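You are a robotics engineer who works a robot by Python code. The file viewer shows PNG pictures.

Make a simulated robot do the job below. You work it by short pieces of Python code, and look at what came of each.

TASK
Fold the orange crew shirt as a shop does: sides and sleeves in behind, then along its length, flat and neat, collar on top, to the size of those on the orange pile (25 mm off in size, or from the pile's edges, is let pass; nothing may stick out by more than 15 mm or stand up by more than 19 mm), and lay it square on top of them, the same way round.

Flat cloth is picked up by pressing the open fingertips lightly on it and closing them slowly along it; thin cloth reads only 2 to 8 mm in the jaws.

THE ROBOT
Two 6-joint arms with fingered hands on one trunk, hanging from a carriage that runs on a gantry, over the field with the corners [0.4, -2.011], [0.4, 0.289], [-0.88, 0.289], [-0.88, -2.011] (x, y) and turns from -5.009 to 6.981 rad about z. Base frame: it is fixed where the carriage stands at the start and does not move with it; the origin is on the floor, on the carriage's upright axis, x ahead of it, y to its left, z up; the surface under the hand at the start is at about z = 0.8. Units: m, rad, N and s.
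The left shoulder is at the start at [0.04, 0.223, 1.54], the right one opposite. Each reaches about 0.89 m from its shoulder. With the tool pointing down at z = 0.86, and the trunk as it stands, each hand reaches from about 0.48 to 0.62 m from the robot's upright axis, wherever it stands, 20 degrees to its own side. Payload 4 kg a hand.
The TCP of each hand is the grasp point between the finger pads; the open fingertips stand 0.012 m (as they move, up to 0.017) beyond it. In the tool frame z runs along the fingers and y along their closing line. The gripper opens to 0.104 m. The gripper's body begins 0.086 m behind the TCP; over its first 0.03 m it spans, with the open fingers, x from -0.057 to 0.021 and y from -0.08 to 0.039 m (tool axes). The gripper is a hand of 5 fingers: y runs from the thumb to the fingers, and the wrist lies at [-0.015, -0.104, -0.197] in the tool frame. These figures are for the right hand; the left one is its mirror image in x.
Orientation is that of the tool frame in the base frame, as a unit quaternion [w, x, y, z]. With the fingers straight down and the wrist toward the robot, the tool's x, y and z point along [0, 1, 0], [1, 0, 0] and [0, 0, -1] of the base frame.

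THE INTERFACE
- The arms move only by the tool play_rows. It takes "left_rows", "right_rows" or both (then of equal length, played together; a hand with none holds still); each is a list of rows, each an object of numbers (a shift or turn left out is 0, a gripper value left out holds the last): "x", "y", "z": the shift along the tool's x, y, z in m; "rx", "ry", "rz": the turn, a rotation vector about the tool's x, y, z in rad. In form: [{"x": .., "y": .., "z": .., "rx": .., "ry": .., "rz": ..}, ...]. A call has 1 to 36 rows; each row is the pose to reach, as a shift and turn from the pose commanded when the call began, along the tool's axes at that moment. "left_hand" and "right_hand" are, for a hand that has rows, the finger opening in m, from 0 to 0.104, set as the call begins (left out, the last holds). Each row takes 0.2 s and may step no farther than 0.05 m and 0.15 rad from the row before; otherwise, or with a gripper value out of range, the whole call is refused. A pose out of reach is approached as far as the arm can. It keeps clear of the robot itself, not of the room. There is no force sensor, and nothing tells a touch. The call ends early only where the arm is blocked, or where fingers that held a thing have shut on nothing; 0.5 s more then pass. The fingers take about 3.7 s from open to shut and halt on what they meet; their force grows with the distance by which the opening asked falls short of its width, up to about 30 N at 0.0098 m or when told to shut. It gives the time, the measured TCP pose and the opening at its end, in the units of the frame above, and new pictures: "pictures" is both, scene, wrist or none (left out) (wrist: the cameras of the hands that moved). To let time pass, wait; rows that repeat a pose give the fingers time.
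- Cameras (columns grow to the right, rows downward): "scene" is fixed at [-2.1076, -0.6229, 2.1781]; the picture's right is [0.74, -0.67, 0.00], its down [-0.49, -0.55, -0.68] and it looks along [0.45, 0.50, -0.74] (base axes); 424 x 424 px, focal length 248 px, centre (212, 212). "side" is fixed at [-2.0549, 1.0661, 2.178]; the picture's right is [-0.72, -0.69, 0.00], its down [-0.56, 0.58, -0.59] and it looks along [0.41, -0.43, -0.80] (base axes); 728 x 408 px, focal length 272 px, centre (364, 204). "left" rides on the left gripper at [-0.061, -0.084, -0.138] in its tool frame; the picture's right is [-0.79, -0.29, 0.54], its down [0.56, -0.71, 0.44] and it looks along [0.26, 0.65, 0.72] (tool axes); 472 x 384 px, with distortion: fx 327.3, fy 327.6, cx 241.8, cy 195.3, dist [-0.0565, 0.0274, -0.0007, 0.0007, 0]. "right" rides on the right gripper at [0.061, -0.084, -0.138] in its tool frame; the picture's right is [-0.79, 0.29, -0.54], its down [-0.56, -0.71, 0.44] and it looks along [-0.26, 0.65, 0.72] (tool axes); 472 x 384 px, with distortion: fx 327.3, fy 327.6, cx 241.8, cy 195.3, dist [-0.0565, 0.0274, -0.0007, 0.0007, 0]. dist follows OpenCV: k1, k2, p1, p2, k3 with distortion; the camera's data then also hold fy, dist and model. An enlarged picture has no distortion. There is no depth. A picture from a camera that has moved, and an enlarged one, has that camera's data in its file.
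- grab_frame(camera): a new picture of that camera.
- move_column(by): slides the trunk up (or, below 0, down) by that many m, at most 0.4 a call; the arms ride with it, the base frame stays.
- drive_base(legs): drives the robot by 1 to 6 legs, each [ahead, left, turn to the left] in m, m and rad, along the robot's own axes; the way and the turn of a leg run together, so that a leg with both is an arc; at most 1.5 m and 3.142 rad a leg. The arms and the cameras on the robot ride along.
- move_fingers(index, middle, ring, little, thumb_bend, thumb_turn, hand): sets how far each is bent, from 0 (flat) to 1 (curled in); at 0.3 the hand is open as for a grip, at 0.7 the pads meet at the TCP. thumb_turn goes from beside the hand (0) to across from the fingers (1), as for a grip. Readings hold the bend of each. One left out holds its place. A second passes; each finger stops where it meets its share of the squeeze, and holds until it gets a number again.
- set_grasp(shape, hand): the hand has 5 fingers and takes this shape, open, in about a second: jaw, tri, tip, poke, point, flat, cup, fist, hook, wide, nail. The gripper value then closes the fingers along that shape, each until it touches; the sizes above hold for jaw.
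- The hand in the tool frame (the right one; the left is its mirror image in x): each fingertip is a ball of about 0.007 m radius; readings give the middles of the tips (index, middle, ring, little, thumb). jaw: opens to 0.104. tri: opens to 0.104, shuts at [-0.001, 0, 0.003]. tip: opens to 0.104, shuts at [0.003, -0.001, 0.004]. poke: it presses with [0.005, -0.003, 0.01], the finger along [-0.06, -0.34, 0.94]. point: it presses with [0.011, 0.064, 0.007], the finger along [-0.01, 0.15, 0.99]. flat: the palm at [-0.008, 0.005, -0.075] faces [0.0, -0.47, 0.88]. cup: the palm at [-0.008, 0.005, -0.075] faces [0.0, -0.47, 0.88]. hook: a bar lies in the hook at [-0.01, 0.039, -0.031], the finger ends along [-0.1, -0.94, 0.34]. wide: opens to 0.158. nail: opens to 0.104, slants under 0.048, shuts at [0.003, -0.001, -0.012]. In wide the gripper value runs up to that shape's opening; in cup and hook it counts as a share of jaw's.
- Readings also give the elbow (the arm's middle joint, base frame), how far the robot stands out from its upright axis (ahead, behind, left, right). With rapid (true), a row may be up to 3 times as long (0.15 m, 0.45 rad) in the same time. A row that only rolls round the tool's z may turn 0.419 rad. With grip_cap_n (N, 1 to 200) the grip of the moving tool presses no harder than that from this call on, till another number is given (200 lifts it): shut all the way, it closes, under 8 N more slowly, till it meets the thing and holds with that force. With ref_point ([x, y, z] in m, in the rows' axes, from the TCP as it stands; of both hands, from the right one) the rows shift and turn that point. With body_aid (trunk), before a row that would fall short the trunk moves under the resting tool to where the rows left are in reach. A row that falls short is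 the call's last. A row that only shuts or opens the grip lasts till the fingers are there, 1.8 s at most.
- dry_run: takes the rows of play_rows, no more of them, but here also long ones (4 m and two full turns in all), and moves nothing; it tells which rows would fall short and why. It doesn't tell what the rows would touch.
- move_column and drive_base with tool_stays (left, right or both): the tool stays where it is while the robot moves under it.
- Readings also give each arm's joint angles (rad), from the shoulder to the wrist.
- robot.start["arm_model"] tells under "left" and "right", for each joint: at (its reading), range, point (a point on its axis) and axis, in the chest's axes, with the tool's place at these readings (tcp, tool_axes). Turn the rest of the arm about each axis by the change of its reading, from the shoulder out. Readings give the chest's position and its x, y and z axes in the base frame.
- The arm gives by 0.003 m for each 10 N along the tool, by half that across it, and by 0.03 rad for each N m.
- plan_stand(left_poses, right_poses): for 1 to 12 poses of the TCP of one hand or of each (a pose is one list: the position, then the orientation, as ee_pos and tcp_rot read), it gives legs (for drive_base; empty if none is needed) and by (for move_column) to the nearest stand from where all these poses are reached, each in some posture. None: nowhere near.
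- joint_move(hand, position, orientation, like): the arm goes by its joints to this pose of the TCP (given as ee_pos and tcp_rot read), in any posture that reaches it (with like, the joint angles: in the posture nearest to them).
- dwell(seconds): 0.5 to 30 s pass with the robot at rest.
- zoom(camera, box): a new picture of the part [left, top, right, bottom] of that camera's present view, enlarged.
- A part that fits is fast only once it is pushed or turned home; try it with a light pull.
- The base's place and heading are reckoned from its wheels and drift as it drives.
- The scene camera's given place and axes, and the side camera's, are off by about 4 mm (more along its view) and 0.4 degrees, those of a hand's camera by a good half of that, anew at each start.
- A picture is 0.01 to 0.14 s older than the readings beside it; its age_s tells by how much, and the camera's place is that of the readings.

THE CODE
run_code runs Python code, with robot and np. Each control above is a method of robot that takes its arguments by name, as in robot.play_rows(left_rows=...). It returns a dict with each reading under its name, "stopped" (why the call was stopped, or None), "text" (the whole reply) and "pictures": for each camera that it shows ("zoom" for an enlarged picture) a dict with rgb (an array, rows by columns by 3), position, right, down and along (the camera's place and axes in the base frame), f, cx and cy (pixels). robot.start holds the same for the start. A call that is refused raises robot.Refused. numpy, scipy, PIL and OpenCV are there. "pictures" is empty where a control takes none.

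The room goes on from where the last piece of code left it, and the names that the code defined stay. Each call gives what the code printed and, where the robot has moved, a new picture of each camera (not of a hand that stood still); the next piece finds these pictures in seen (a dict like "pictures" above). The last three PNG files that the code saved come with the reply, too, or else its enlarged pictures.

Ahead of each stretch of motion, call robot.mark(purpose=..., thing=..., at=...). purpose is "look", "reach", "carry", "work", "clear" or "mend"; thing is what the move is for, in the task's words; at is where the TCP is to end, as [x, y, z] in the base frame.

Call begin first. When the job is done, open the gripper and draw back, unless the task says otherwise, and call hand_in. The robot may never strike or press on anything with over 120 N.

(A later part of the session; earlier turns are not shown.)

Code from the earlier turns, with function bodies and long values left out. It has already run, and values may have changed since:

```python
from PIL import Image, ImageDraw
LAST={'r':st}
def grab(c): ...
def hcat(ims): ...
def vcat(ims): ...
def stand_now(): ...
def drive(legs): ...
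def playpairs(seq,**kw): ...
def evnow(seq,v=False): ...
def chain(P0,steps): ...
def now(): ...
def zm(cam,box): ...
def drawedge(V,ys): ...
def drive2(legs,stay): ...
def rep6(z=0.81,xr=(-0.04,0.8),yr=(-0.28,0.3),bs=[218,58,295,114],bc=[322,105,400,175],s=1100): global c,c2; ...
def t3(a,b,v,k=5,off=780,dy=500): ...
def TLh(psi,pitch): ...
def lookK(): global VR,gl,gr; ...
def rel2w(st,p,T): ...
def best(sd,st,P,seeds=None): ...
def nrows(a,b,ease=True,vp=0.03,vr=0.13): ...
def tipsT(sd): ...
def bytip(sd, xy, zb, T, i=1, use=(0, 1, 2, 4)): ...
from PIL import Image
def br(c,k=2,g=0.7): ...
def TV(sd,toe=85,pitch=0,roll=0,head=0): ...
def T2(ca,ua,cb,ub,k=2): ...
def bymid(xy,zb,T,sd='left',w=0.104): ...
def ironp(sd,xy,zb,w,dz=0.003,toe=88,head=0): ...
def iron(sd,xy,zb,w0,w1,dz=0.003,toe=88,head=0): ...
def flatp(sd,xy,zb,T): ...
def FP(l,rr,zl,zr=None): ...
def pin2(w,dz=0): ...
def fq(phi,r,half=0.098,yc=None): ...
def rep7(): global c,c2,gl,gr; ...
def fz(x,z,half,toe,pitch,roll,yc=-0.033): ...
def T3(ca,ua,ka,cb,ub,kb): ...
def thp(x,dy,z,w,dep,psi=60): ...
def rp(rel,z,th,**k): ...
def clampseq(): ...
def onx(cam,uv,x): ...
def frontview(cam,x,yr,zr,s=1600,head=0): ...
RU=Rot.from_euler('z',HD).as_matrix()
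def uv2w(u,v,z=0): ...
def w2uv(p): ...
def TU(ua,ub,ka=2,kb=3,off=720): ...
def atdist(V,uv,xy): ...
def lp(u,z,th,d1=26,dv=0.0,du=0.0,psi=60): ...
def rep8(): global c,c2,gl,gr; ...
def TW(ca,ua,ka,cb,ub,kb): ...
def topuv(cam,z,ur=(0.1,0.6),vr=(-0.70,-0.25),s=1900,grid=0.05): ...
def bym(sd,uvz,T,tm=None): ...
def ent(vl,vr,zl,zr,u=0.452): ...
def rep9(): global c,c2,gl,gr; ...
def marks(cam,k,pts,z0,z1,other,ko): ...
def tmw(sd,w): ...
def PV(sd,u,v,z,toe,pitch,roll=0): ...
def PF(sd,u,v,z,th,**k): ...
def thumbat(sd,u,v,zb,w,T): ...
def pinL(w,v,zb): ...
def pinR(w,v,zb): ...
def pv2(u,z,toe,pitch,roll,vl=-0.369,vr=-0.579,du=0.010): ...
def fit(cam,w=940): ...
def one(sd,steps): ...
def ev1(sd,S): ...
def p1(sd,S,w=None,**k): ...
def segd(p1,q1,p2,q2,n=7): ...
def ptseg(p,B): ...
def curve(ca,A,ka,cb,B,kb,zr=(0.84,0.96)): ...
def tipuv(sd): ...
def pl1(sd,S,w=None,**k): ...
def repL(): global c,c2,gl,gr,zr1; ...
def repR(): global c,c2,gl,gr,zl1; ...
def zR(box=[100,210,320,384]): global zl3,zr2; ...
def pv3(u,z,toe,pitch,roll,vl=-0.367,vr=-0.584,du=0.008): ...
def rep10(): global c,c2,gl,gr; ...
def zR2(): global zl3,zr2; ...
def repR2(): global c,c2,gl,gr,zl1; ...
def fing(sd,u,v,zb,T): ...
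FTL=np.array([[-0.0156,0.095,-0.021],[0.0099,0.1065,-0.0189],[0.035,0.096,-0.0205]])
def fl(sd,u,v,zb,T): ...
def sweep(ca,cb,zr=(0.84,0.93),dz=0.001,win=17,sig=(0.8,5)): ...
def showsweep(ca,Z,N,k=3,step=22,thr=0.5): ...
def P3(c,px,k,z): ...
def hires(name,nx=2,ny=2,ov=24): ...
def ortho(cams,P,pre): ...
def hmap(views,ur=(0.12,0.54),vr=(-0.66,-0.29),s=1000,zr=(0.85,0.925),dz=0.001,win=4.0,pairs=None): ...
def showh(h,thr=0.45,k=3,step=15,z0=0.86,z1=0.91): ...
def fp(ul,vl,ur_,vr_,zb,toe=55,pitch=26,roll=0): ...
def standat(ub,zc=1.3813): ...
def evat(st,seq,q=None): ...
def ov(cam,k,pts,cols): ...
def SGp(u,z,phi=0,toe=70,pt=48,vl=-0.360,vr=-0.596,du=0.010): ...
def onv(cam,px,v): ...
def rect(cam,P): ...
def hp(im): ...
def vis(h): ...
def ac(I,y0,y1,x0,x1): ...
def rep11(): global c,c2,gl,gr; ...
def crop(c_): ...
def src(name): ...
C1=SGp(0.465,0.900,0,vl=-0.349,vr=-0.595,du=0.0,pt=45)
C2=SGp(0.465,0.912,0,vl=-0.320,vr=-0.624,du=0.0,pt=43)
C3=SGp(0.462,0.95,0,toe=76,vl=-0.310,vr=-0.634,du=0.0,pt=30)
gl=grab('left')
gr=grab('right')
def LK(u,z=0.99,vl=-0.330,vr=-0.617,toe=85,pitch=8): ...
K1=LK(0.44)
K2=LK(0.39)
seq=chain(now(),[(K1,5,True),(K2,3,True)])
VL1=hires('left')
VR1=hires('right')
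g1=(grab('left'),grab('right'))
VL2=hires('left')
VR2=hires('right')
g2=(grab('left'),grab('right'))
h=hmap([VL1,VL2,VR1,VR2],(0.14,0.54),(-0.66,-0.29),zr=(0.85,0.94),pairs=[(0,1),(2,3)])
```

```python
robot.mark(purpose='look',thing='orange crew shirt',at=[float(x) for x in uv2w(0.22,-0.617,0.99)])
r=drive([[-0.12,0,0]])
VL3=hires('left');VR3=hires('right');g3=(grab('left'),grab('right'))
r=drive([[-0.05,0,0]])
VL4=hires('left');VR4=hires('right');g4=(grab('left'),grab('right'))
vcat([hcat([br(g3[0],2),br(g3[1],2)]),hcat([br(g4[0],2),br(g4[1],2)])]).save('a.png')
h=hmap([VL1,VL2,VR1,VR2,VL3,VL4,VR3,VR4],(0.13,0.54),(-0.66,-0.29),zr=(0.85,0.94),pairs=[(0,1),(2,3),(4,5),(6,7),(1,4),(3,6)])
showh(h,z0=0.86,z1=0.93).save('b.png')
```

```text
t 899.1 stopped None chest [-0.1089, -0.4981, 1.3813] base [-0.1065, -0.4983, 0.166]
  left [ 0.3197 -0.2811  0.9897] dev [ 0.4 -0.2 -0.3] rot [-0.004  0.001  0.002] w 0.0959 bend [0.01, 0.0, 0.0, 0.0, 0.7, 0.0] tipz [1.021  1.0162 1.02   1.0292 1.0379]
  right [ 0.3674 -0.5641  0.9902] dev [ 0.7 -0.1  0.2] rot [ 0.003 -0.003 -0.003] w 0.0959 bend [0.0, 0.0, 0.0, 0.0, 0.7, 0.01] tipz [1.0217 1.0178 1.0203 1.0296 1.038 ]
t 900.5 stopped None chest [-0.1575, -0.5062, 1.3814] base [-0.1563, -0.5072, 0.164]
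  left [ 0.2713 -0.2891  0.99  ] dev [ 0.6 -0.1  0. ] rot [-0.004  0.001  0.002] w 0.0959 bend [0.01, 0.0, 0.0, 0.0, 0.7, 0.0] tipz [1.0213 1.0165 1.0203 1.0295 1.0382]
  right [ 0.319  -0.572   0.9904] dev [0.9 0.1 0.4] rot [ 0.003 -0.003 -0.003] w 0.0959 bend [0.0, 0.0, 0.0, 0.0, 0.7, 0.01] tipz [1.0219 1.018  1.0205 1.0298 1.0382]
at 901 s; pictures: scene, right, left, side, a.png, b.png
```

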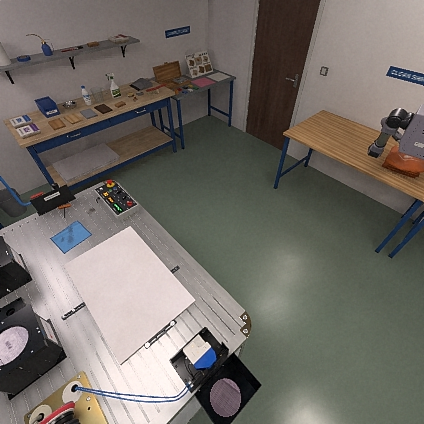

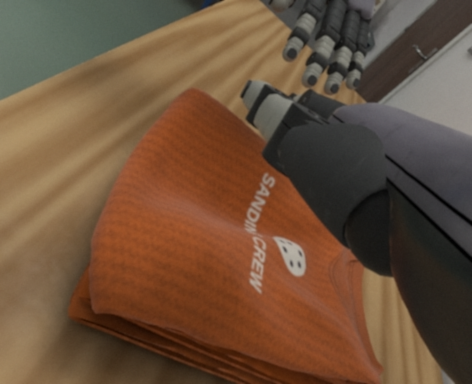

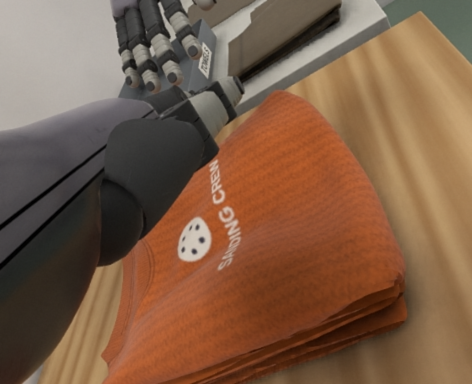

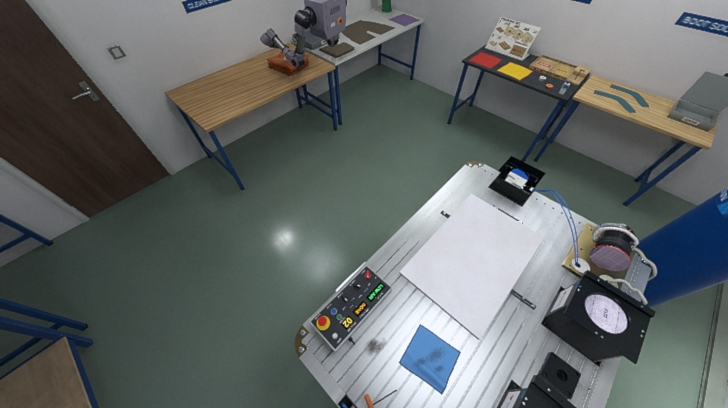

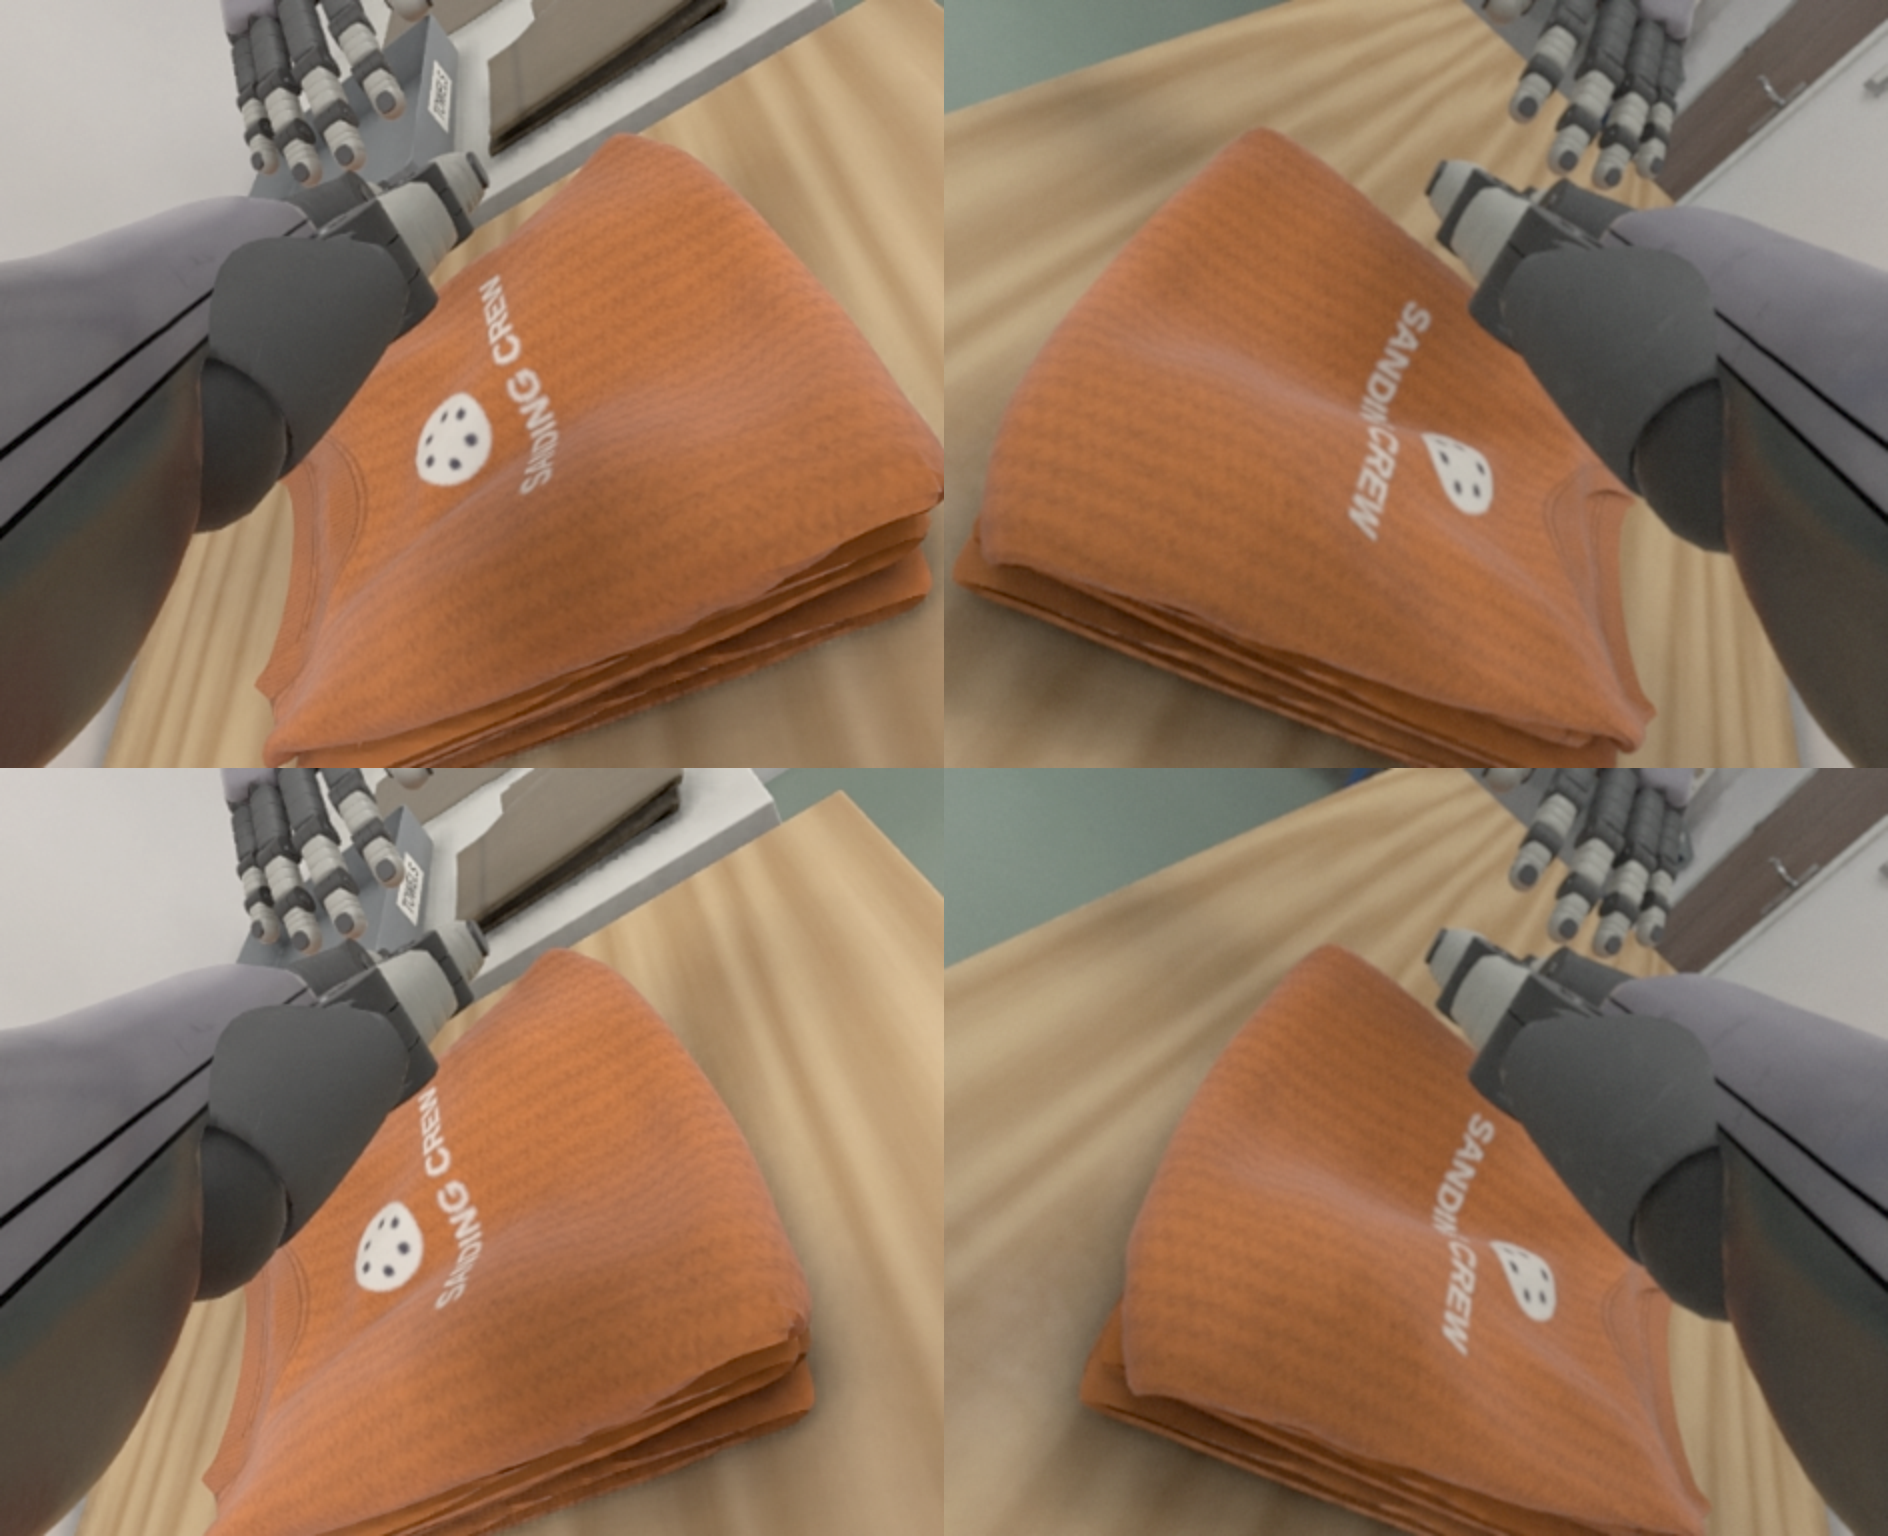

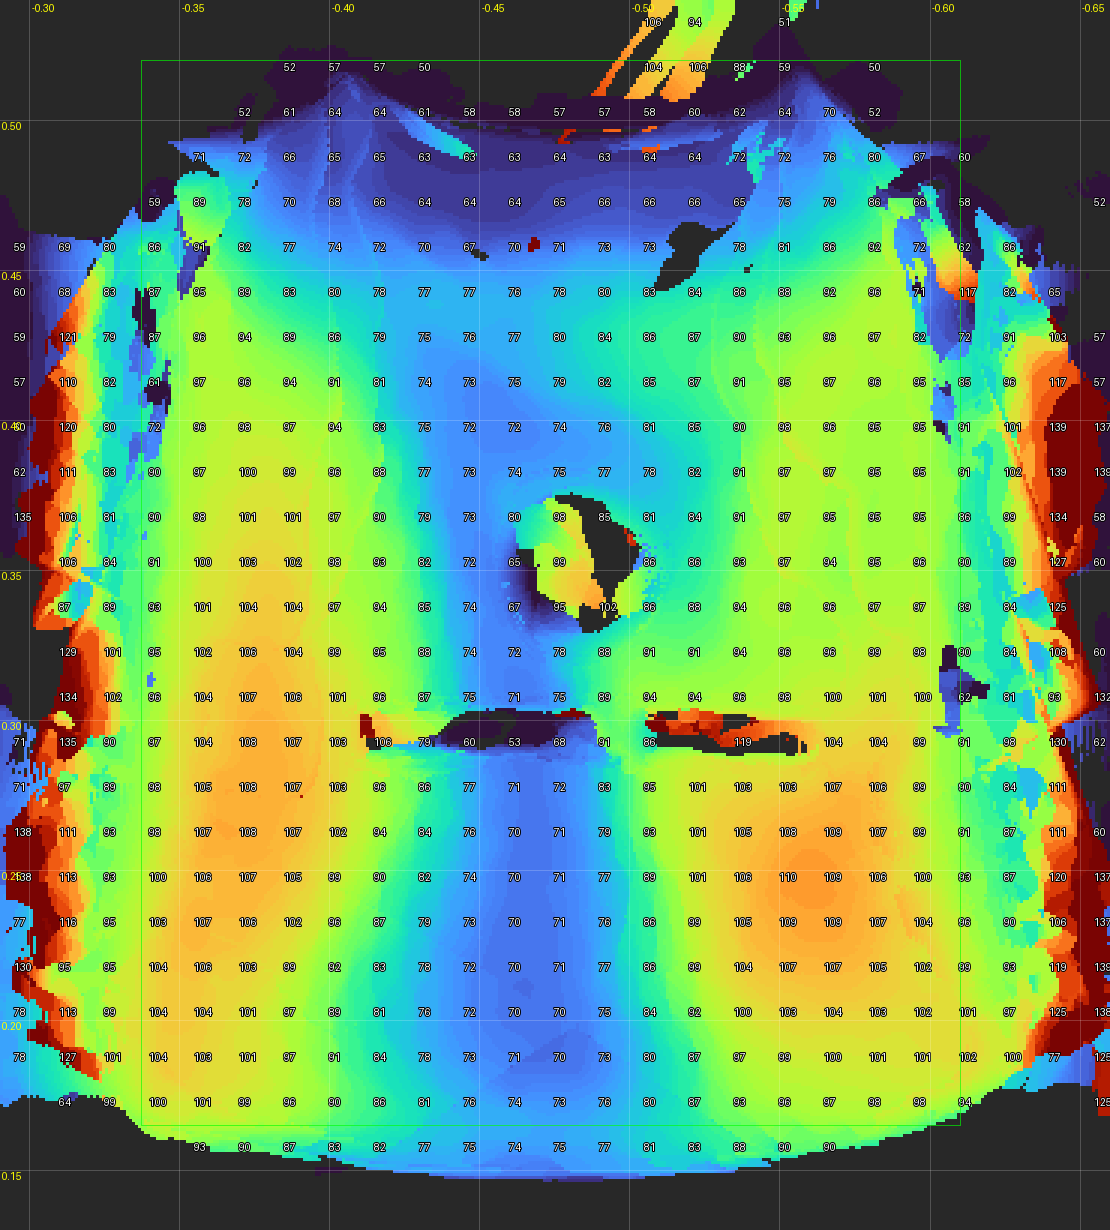

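```python
src('ortho')
def orth(views,z,ur=(0.13,0.54),vr=(-0.66,-0.29),s=2400):
    H=int((ur[1]-ur[0])*s);W=int((vr[1]-vr[0])*s)
    U=ur[1]-(np.arange(H)+.5)/s;V=vr[1]-(np.arange(W)+.5)/s
    P=np.stack(list(np.meshgrid(U,V,indexing='ij'))+[np.full((H,W),z)],-1)@RU.T
    ch=[ortho(views,P,[v['rgb'][...,k].astype('f4') for v in views]) for k in range(3)]
    im=np.stack([c_[0]*c_[1] for c_ in ch],-1)
    im=Image.fromarray((255*(np.clip(im,0,255)/255.)**0.75).astype('u1'));D=ImageDraw.Draw(im,'RGBA')
    for u in np.arange(np.ceil(ur[0]/.05)*.05,ur[1],.05):y=(ur[1]-u)*s;D.line([0,y,W,y],fill=(0,255,255,60));D.text((2,y),'%.2f'%u,fill=(255,255,0))
    for v in np.arange(np.ceil(vr[0]/.025)*.025,vr[1],.025):x=(vr[1]-v)*s;D.line([x,0,x,H],fill=(0,255,255,60));D.text((x+2,2),'%.3f'%v,fill=(255,255,0))
    D.rectangle([(vr[1]+0.337)*s,(ur[1]-0.52)*s,(vr[1]+0.610)*s,(ur[1]-0.165)*s],outline=(0,255,0,160))
    return im
hcat([orth(VL4,0.89),orth(VR4,0.89)]).save('a.png')
hcat([orth(VL2,0.885),orth(VR2,0.885)]).save('c.png')
print(w2uv(VL4[0]['position']),w2uv(VR4[0]['position']))
rep11()
```

```text
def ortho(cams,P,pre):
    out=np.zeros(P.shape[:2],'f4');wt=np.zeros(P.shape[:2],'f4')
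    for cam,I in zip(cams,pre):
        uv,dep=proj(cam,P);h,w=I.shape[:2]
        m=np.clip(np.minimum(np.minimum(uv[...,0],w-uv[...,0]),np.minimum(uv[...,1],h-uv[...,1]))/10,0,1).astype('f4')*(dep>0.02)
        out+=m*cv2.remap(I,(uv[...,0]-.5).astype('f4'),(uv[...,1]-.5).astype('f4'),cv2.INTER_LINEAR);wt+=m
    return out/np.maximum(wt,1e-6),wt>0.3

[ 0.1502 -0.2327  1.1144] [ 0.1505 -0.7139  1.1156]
at 901 s; pictures: a.png, c.png, b.png
```

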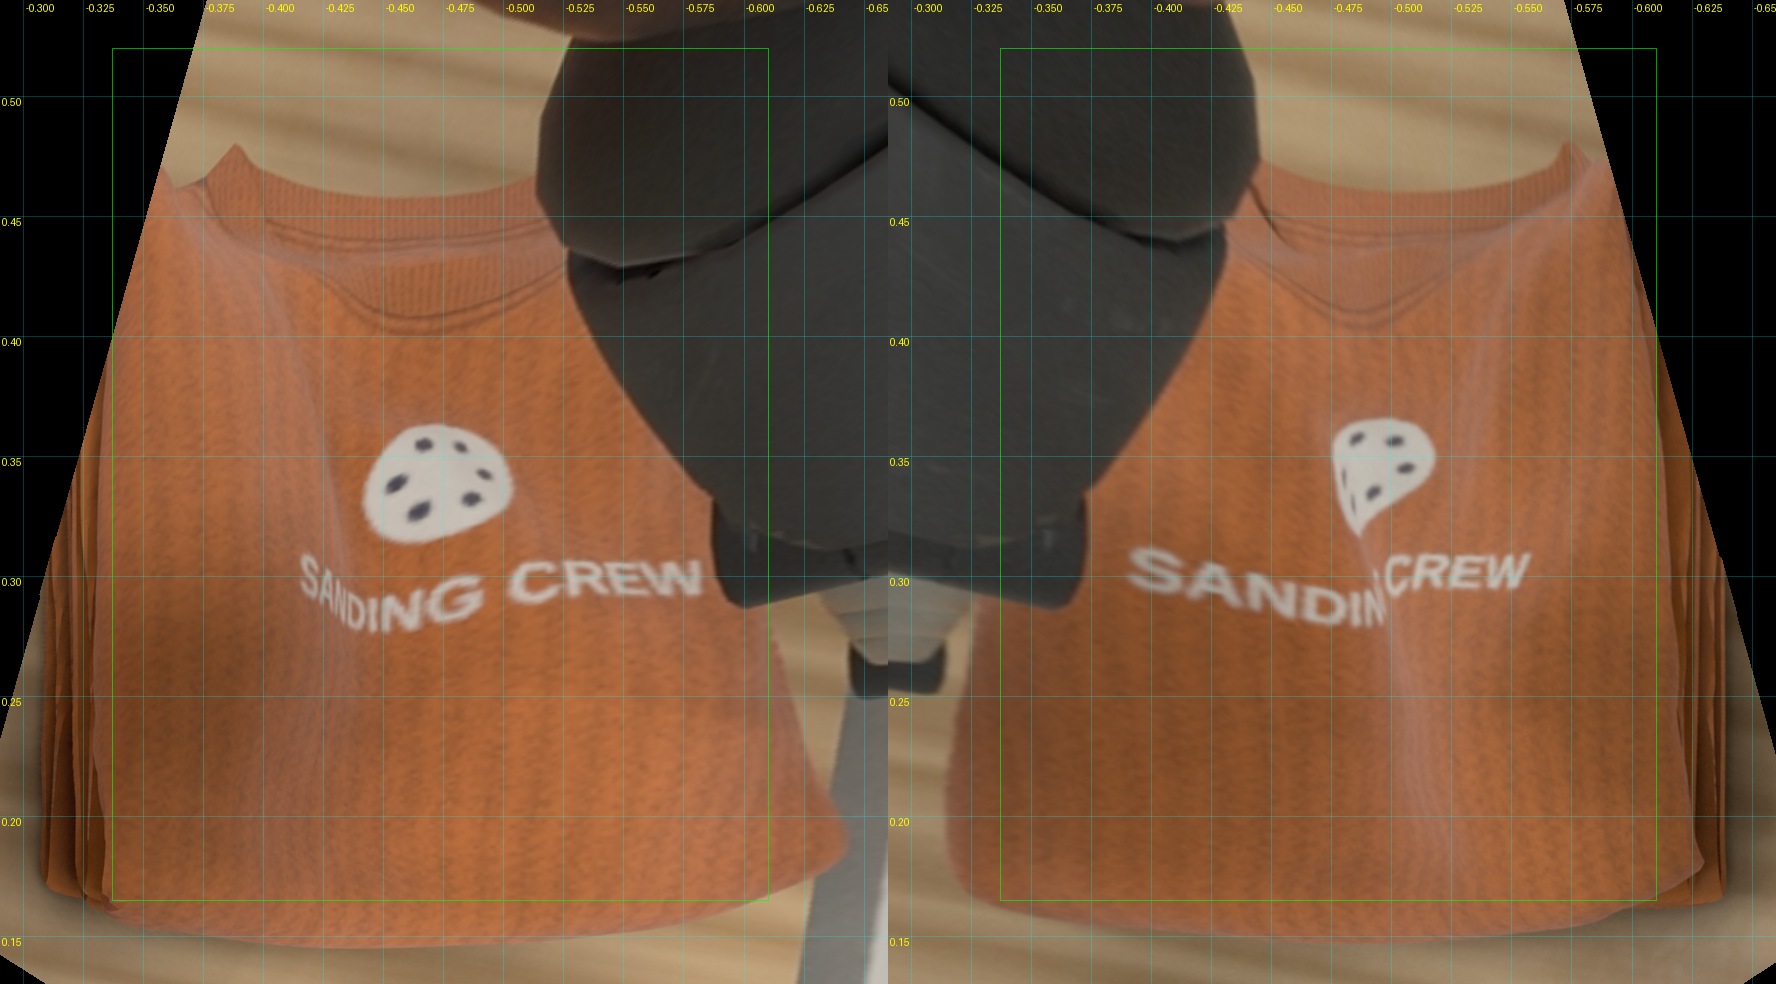

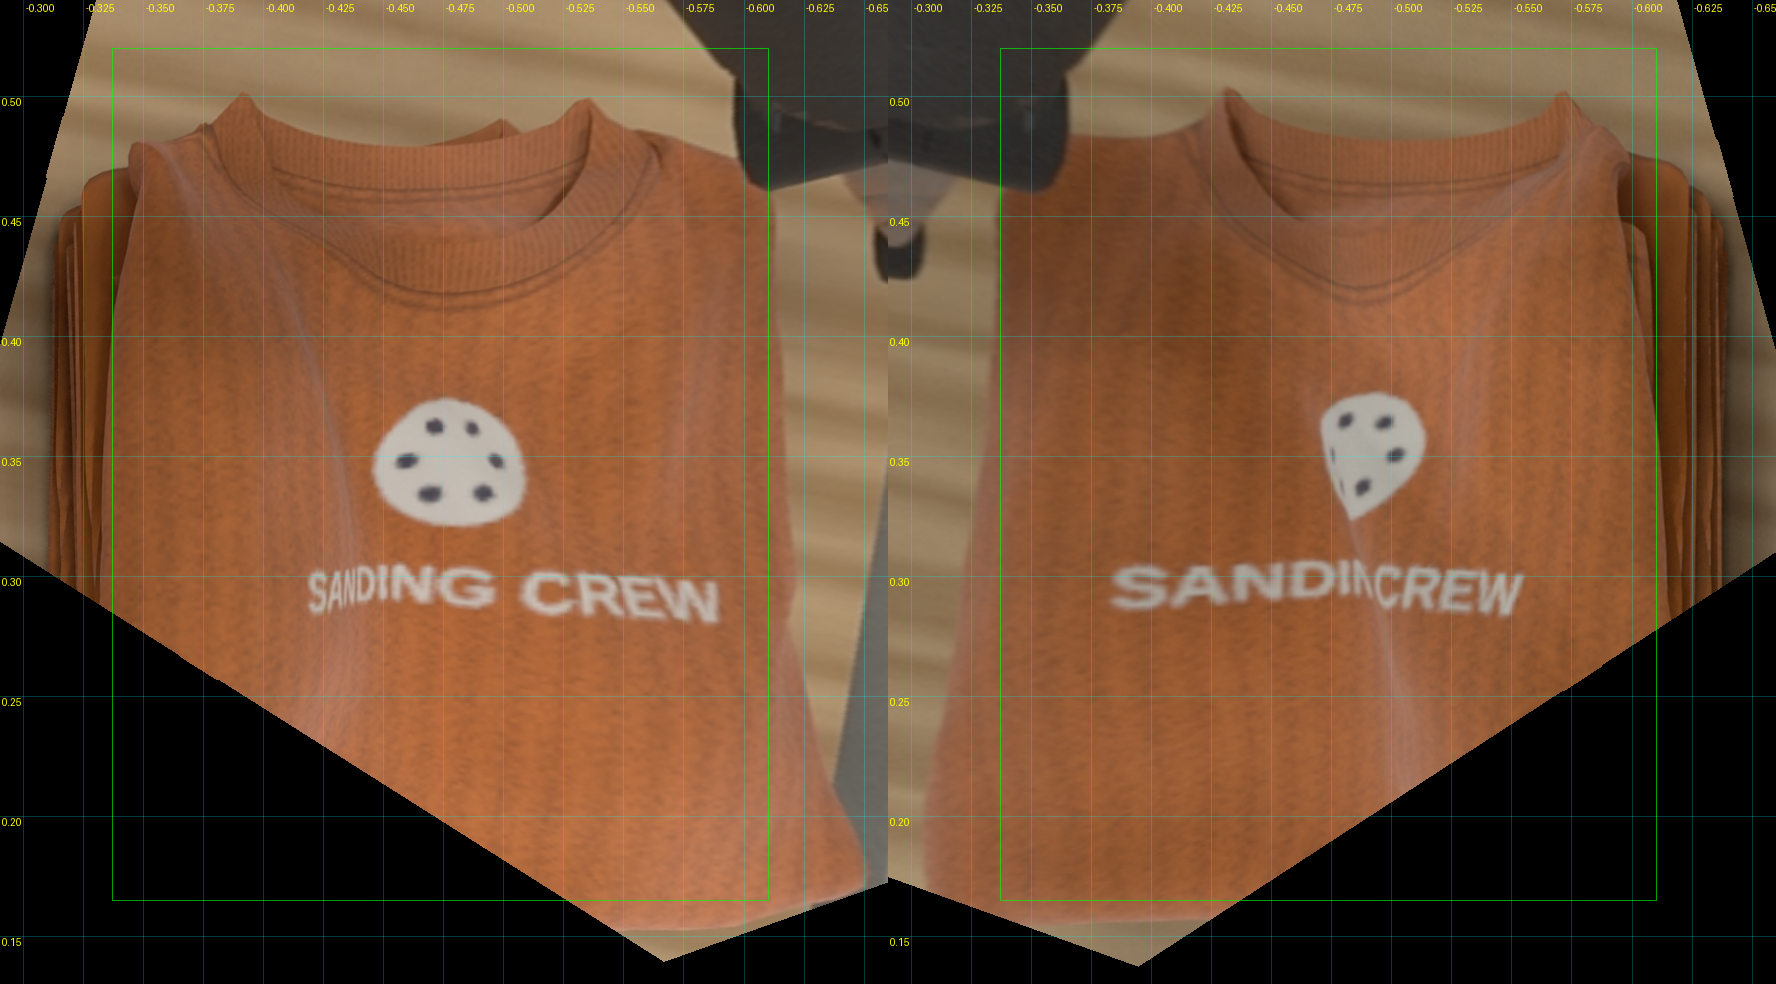

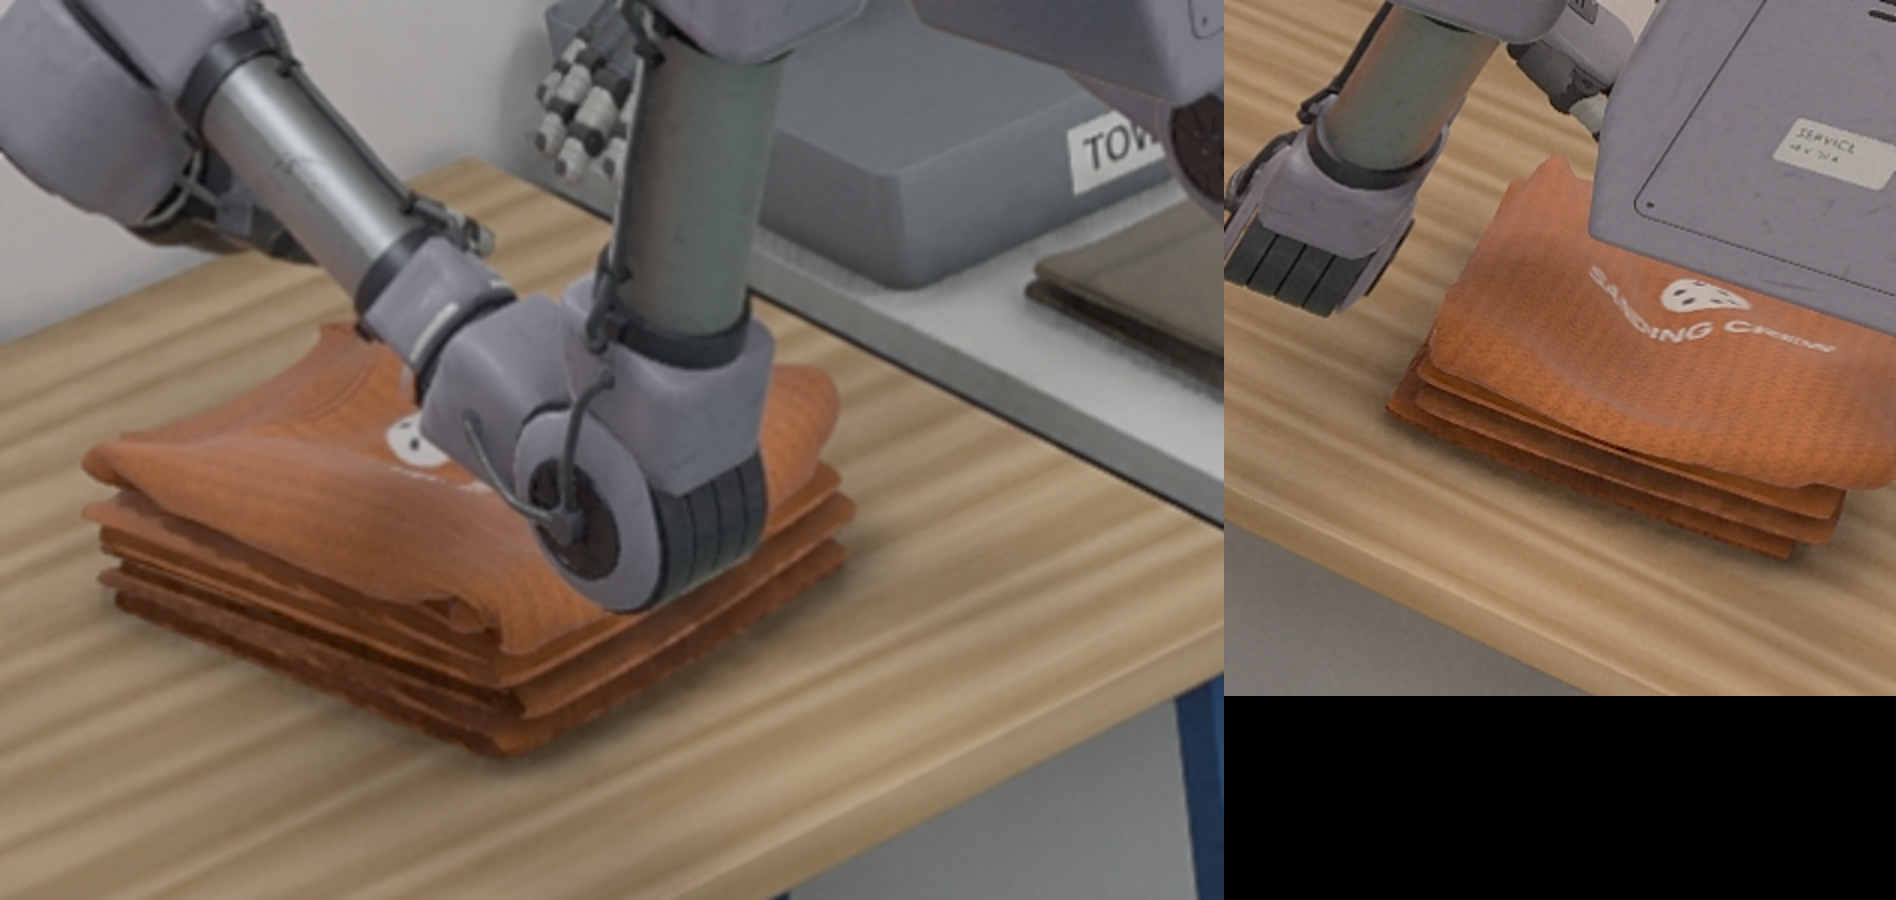

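```python
a=zm('right',[60,250,220,370]);b=zm('left',[270,240,430,360]);s_=zm('side',[283,62,297,72])
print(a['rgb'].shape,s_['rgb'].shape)
hcat([br(b,2),br(a,2)]).save('a.png')
br(s_,2).save('c.png')
r=LAST['r']
print({k:r[k] for k in r if 'elbow' in k}, w2uv(r['left_elbow']) if 'left_elbow' in r else None)
src('evalpair')
```

```text
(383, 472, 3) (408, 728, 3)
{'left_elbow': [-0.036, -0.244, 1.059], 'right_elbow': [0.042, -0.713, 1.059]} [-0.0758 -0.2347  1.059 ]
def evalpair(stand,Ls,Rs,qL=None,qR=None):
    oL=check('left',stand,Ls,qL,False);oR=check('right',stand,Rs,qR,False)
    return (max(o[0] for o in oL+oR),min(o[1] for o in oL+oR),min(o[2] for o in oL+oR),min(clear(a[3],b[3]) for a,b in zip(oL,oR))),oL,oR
at 901 s; pictures: a.png, c.png
```

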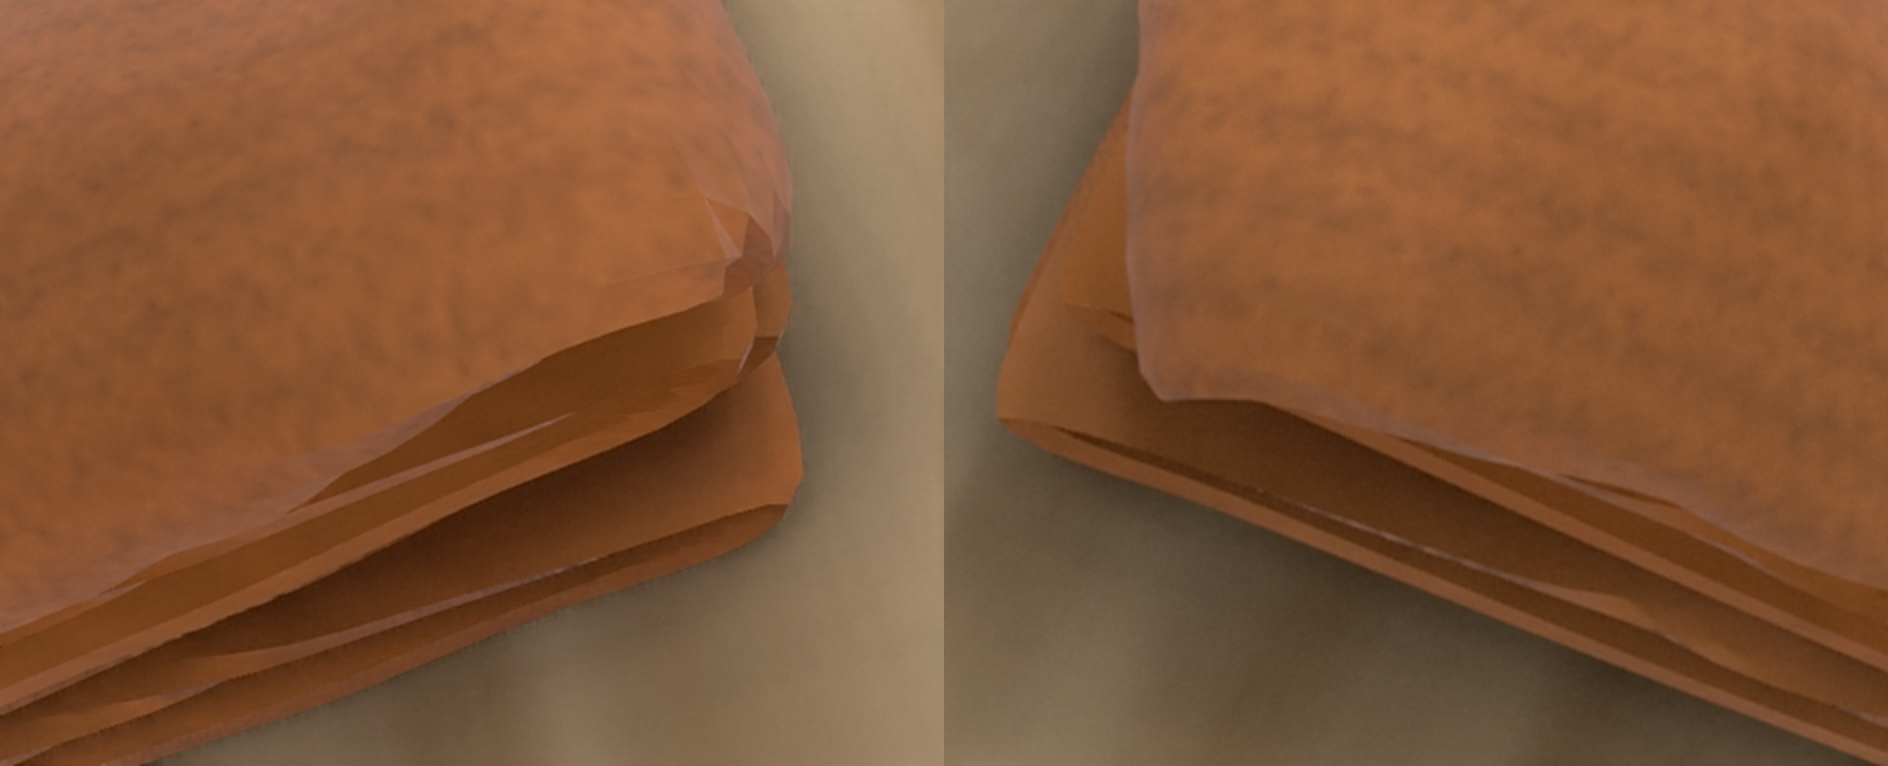

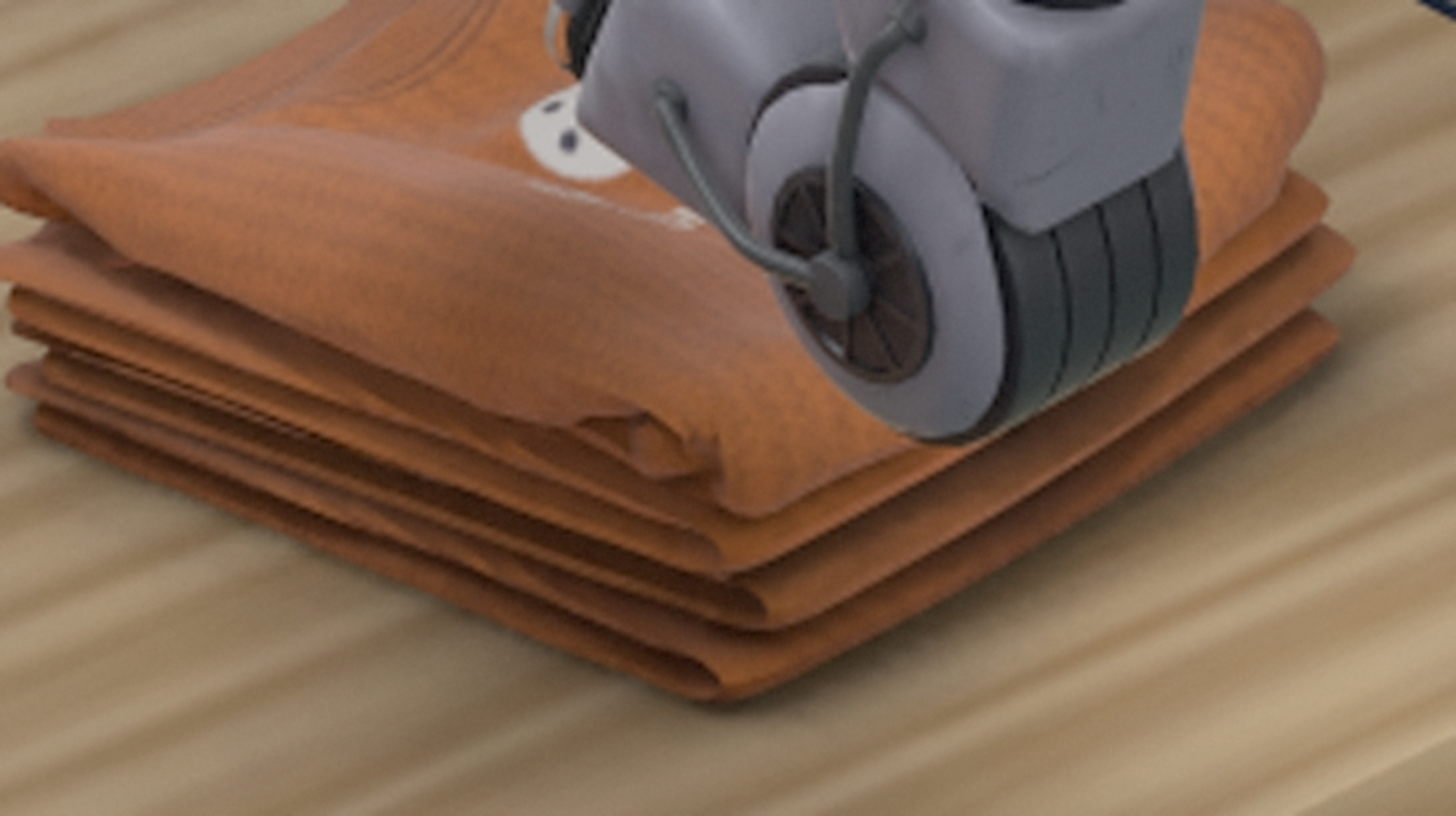

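```python
print(w2uv(np.array(list(stand_now()[:2])+[0])))
def pat(u,zb,vl=-0.43,vr=-0.52,toe=70,pitch=26,ur=None):return fp(u,vl,u if ur is None else ur,vr,zb,toe,pitch)
for toe in (55,70,80):
  for u in (0.195,0.27,0.35,0.43,0.47):
    print(toe,u,end=' ')
    evnow(chain(now(),[(pat(u,0.93,toe=toe),8,False),(pat(u,0.86,toe=toe),3,False)]))
P=pat(0.195,0.865,toe=75)
for sd,(p,T) in zip(('left','right'),P):
    print(sd,'tcp',w2uv(p),'\n',np.array([w2uv(t) for t in p+np.array(LAST['r'][sd+'_fingertips'])@T.T]).round(3),'palm',w2uv(p+T@np.array([-0.008*(1 if sd=='right' else -1),0.005,-0.075])).round(3),'cam',w2uv(p+T@np.array([0.061*(1 if sd=='right' else -1),-0.084,-0.138])).round(3))
```

```text
[-0.2389 -0.4733  0.    ]
55 0.195 err 0.0000 margin 0.18 sv 0.101 clear 0.133
55 0.27 err 0.0000 margin 0.18 sv 0.102 clear 0.133
55 0.35 err 0.0000 margin 0.19 sv 0.089 clear 0.133
55 0.43 err 0.0001 margin 0.19 sv 0.043 clear 0.133
55 0.47 err 0.0227 margin 0.20 sv 0.000 clear 0.133
70 0.195 err 0.0000 margin 0.16 sv 0.112 clear 0.154
70 0.27 err 0.0000 margin 0.17 sv 0.099 clear 0.154
70 0.35 err 0.0001 margin 0.17 sv 0.058 clear 0.154
70 0.43 err 0.0404 margin 0.18 sv 0.009 clear 0.148
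70 0.47 err 0.0648 margin 0.13 sv 0.000 clear 0.147
80 0.195 err 0.0000 margin 0.15 sv 0.110 clear 0.161
80 0.27 err 0.0000 margin 0.15 sv 0.081 clear 0.161
80 0.35 err 0.0181 margin 0.16 sv 0.008 clear 0.157
80 0.43 err 0.0748 margin 0.16 sv 0.010 clear 0.148
80 0.47 err 0.1053 margin 0.08 sv 0.000 clear 0.147
left tcp [ 0.1628 -0.3481  0.8115] 
 [[ 0.167 -0.426  0.876]
 [ 0.195 -0.429  0.874]
 [ 0.216 -0.414  0.875]
 [ 0.233 -0.383  0.877]
 [ 0.132 -0.388  0.879]] palm [ 0.163 -0.319  0.881] cam [ 0.069 -0.233  0.899]
right tcp [ 0.1628 -0.6019  0.8115] 
 [[ 0.168 -0.526  0.876]
 [ 0.195 -0.521  0.876]
 [ 0.216 -0.537  0.875]
 [ 0.233 -0.567  0.877]
 [ 0.132 -0.563  0.879]] palm [ 0.163 -0.631  0.881] cam [ 0.069 -0.717  0.899]
at 901 s; pictures: none, as the robot has not moved
```

```python
A0=pat(0.20,0.925,vl=-0.418,vr=-0.535,toe=75);A1=pat(0.20,0.864,vl=-0.425,vr=-0.522,toe=75)
seq=chain(now(),[(A0,7,True),(A1,6,True),(A1,2,False)]);evnow(seq)
robot.mark(purpose='work',thing='orange crew shirt',at=[float(x) for x in A1[1][0]])
r=playpairs(seq)
print(tipuv('left'),tipuv('right'))
rep11()
gl=grab('left');gr=grab('right')
hcat([br(gl,2),br(gr,2)]).save('a.png')
```

```text
err 0.0000 margin 0.14 sv 0.113 clear 0.165
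t 904.0 stopped None chest [-0.1575, -0.5064, 1.3814] base [-0.1565, -0.5073, 0.164]
  left [ 0.2233 -0.3116  0.812 ] dev [ 1.2 -0.9  1.5] rot [-0.005 -0.008  0.002] w 0.0959 bend [0.01, 0.0, 0.0, 0.0, 0.7, 0.0] tipz [0.8701 0.8686 0.8698 0.87   0.8728]
  right [ 0.2682 -0.5676  0.8137] dev [3.  0.3 3.2] rot [ 0.016 -0.019 -0.003] w 0.0 bend [0.0, 0.0, 0.0, 0.0, 0.7, 0.01] tipz [0.8717 0.8727 0.8738 0.8723 0.8739]
[[ 0.1731 -0.4212  0.8771]
 [ 0.2004 -0.4246  0.8756]
 [ 0.2219 -0.4092  0.8768]
 [ 0.2382 -0.378   0.877 ]
 [ 0.1376 -0.384   0.8798]] [[ 0.1756 -0.5282  0.8787]
 [ 0.2017 -0.5237  0.8797]
 [ 0.2235 -0.5395  0.8808]
 [ 0.2394 -0.5703  0.8793]
 [ 0.1388 -0.5657  0.8809]]
at 906 s; pictures: scene, right, left, side, b.png, a.png
```

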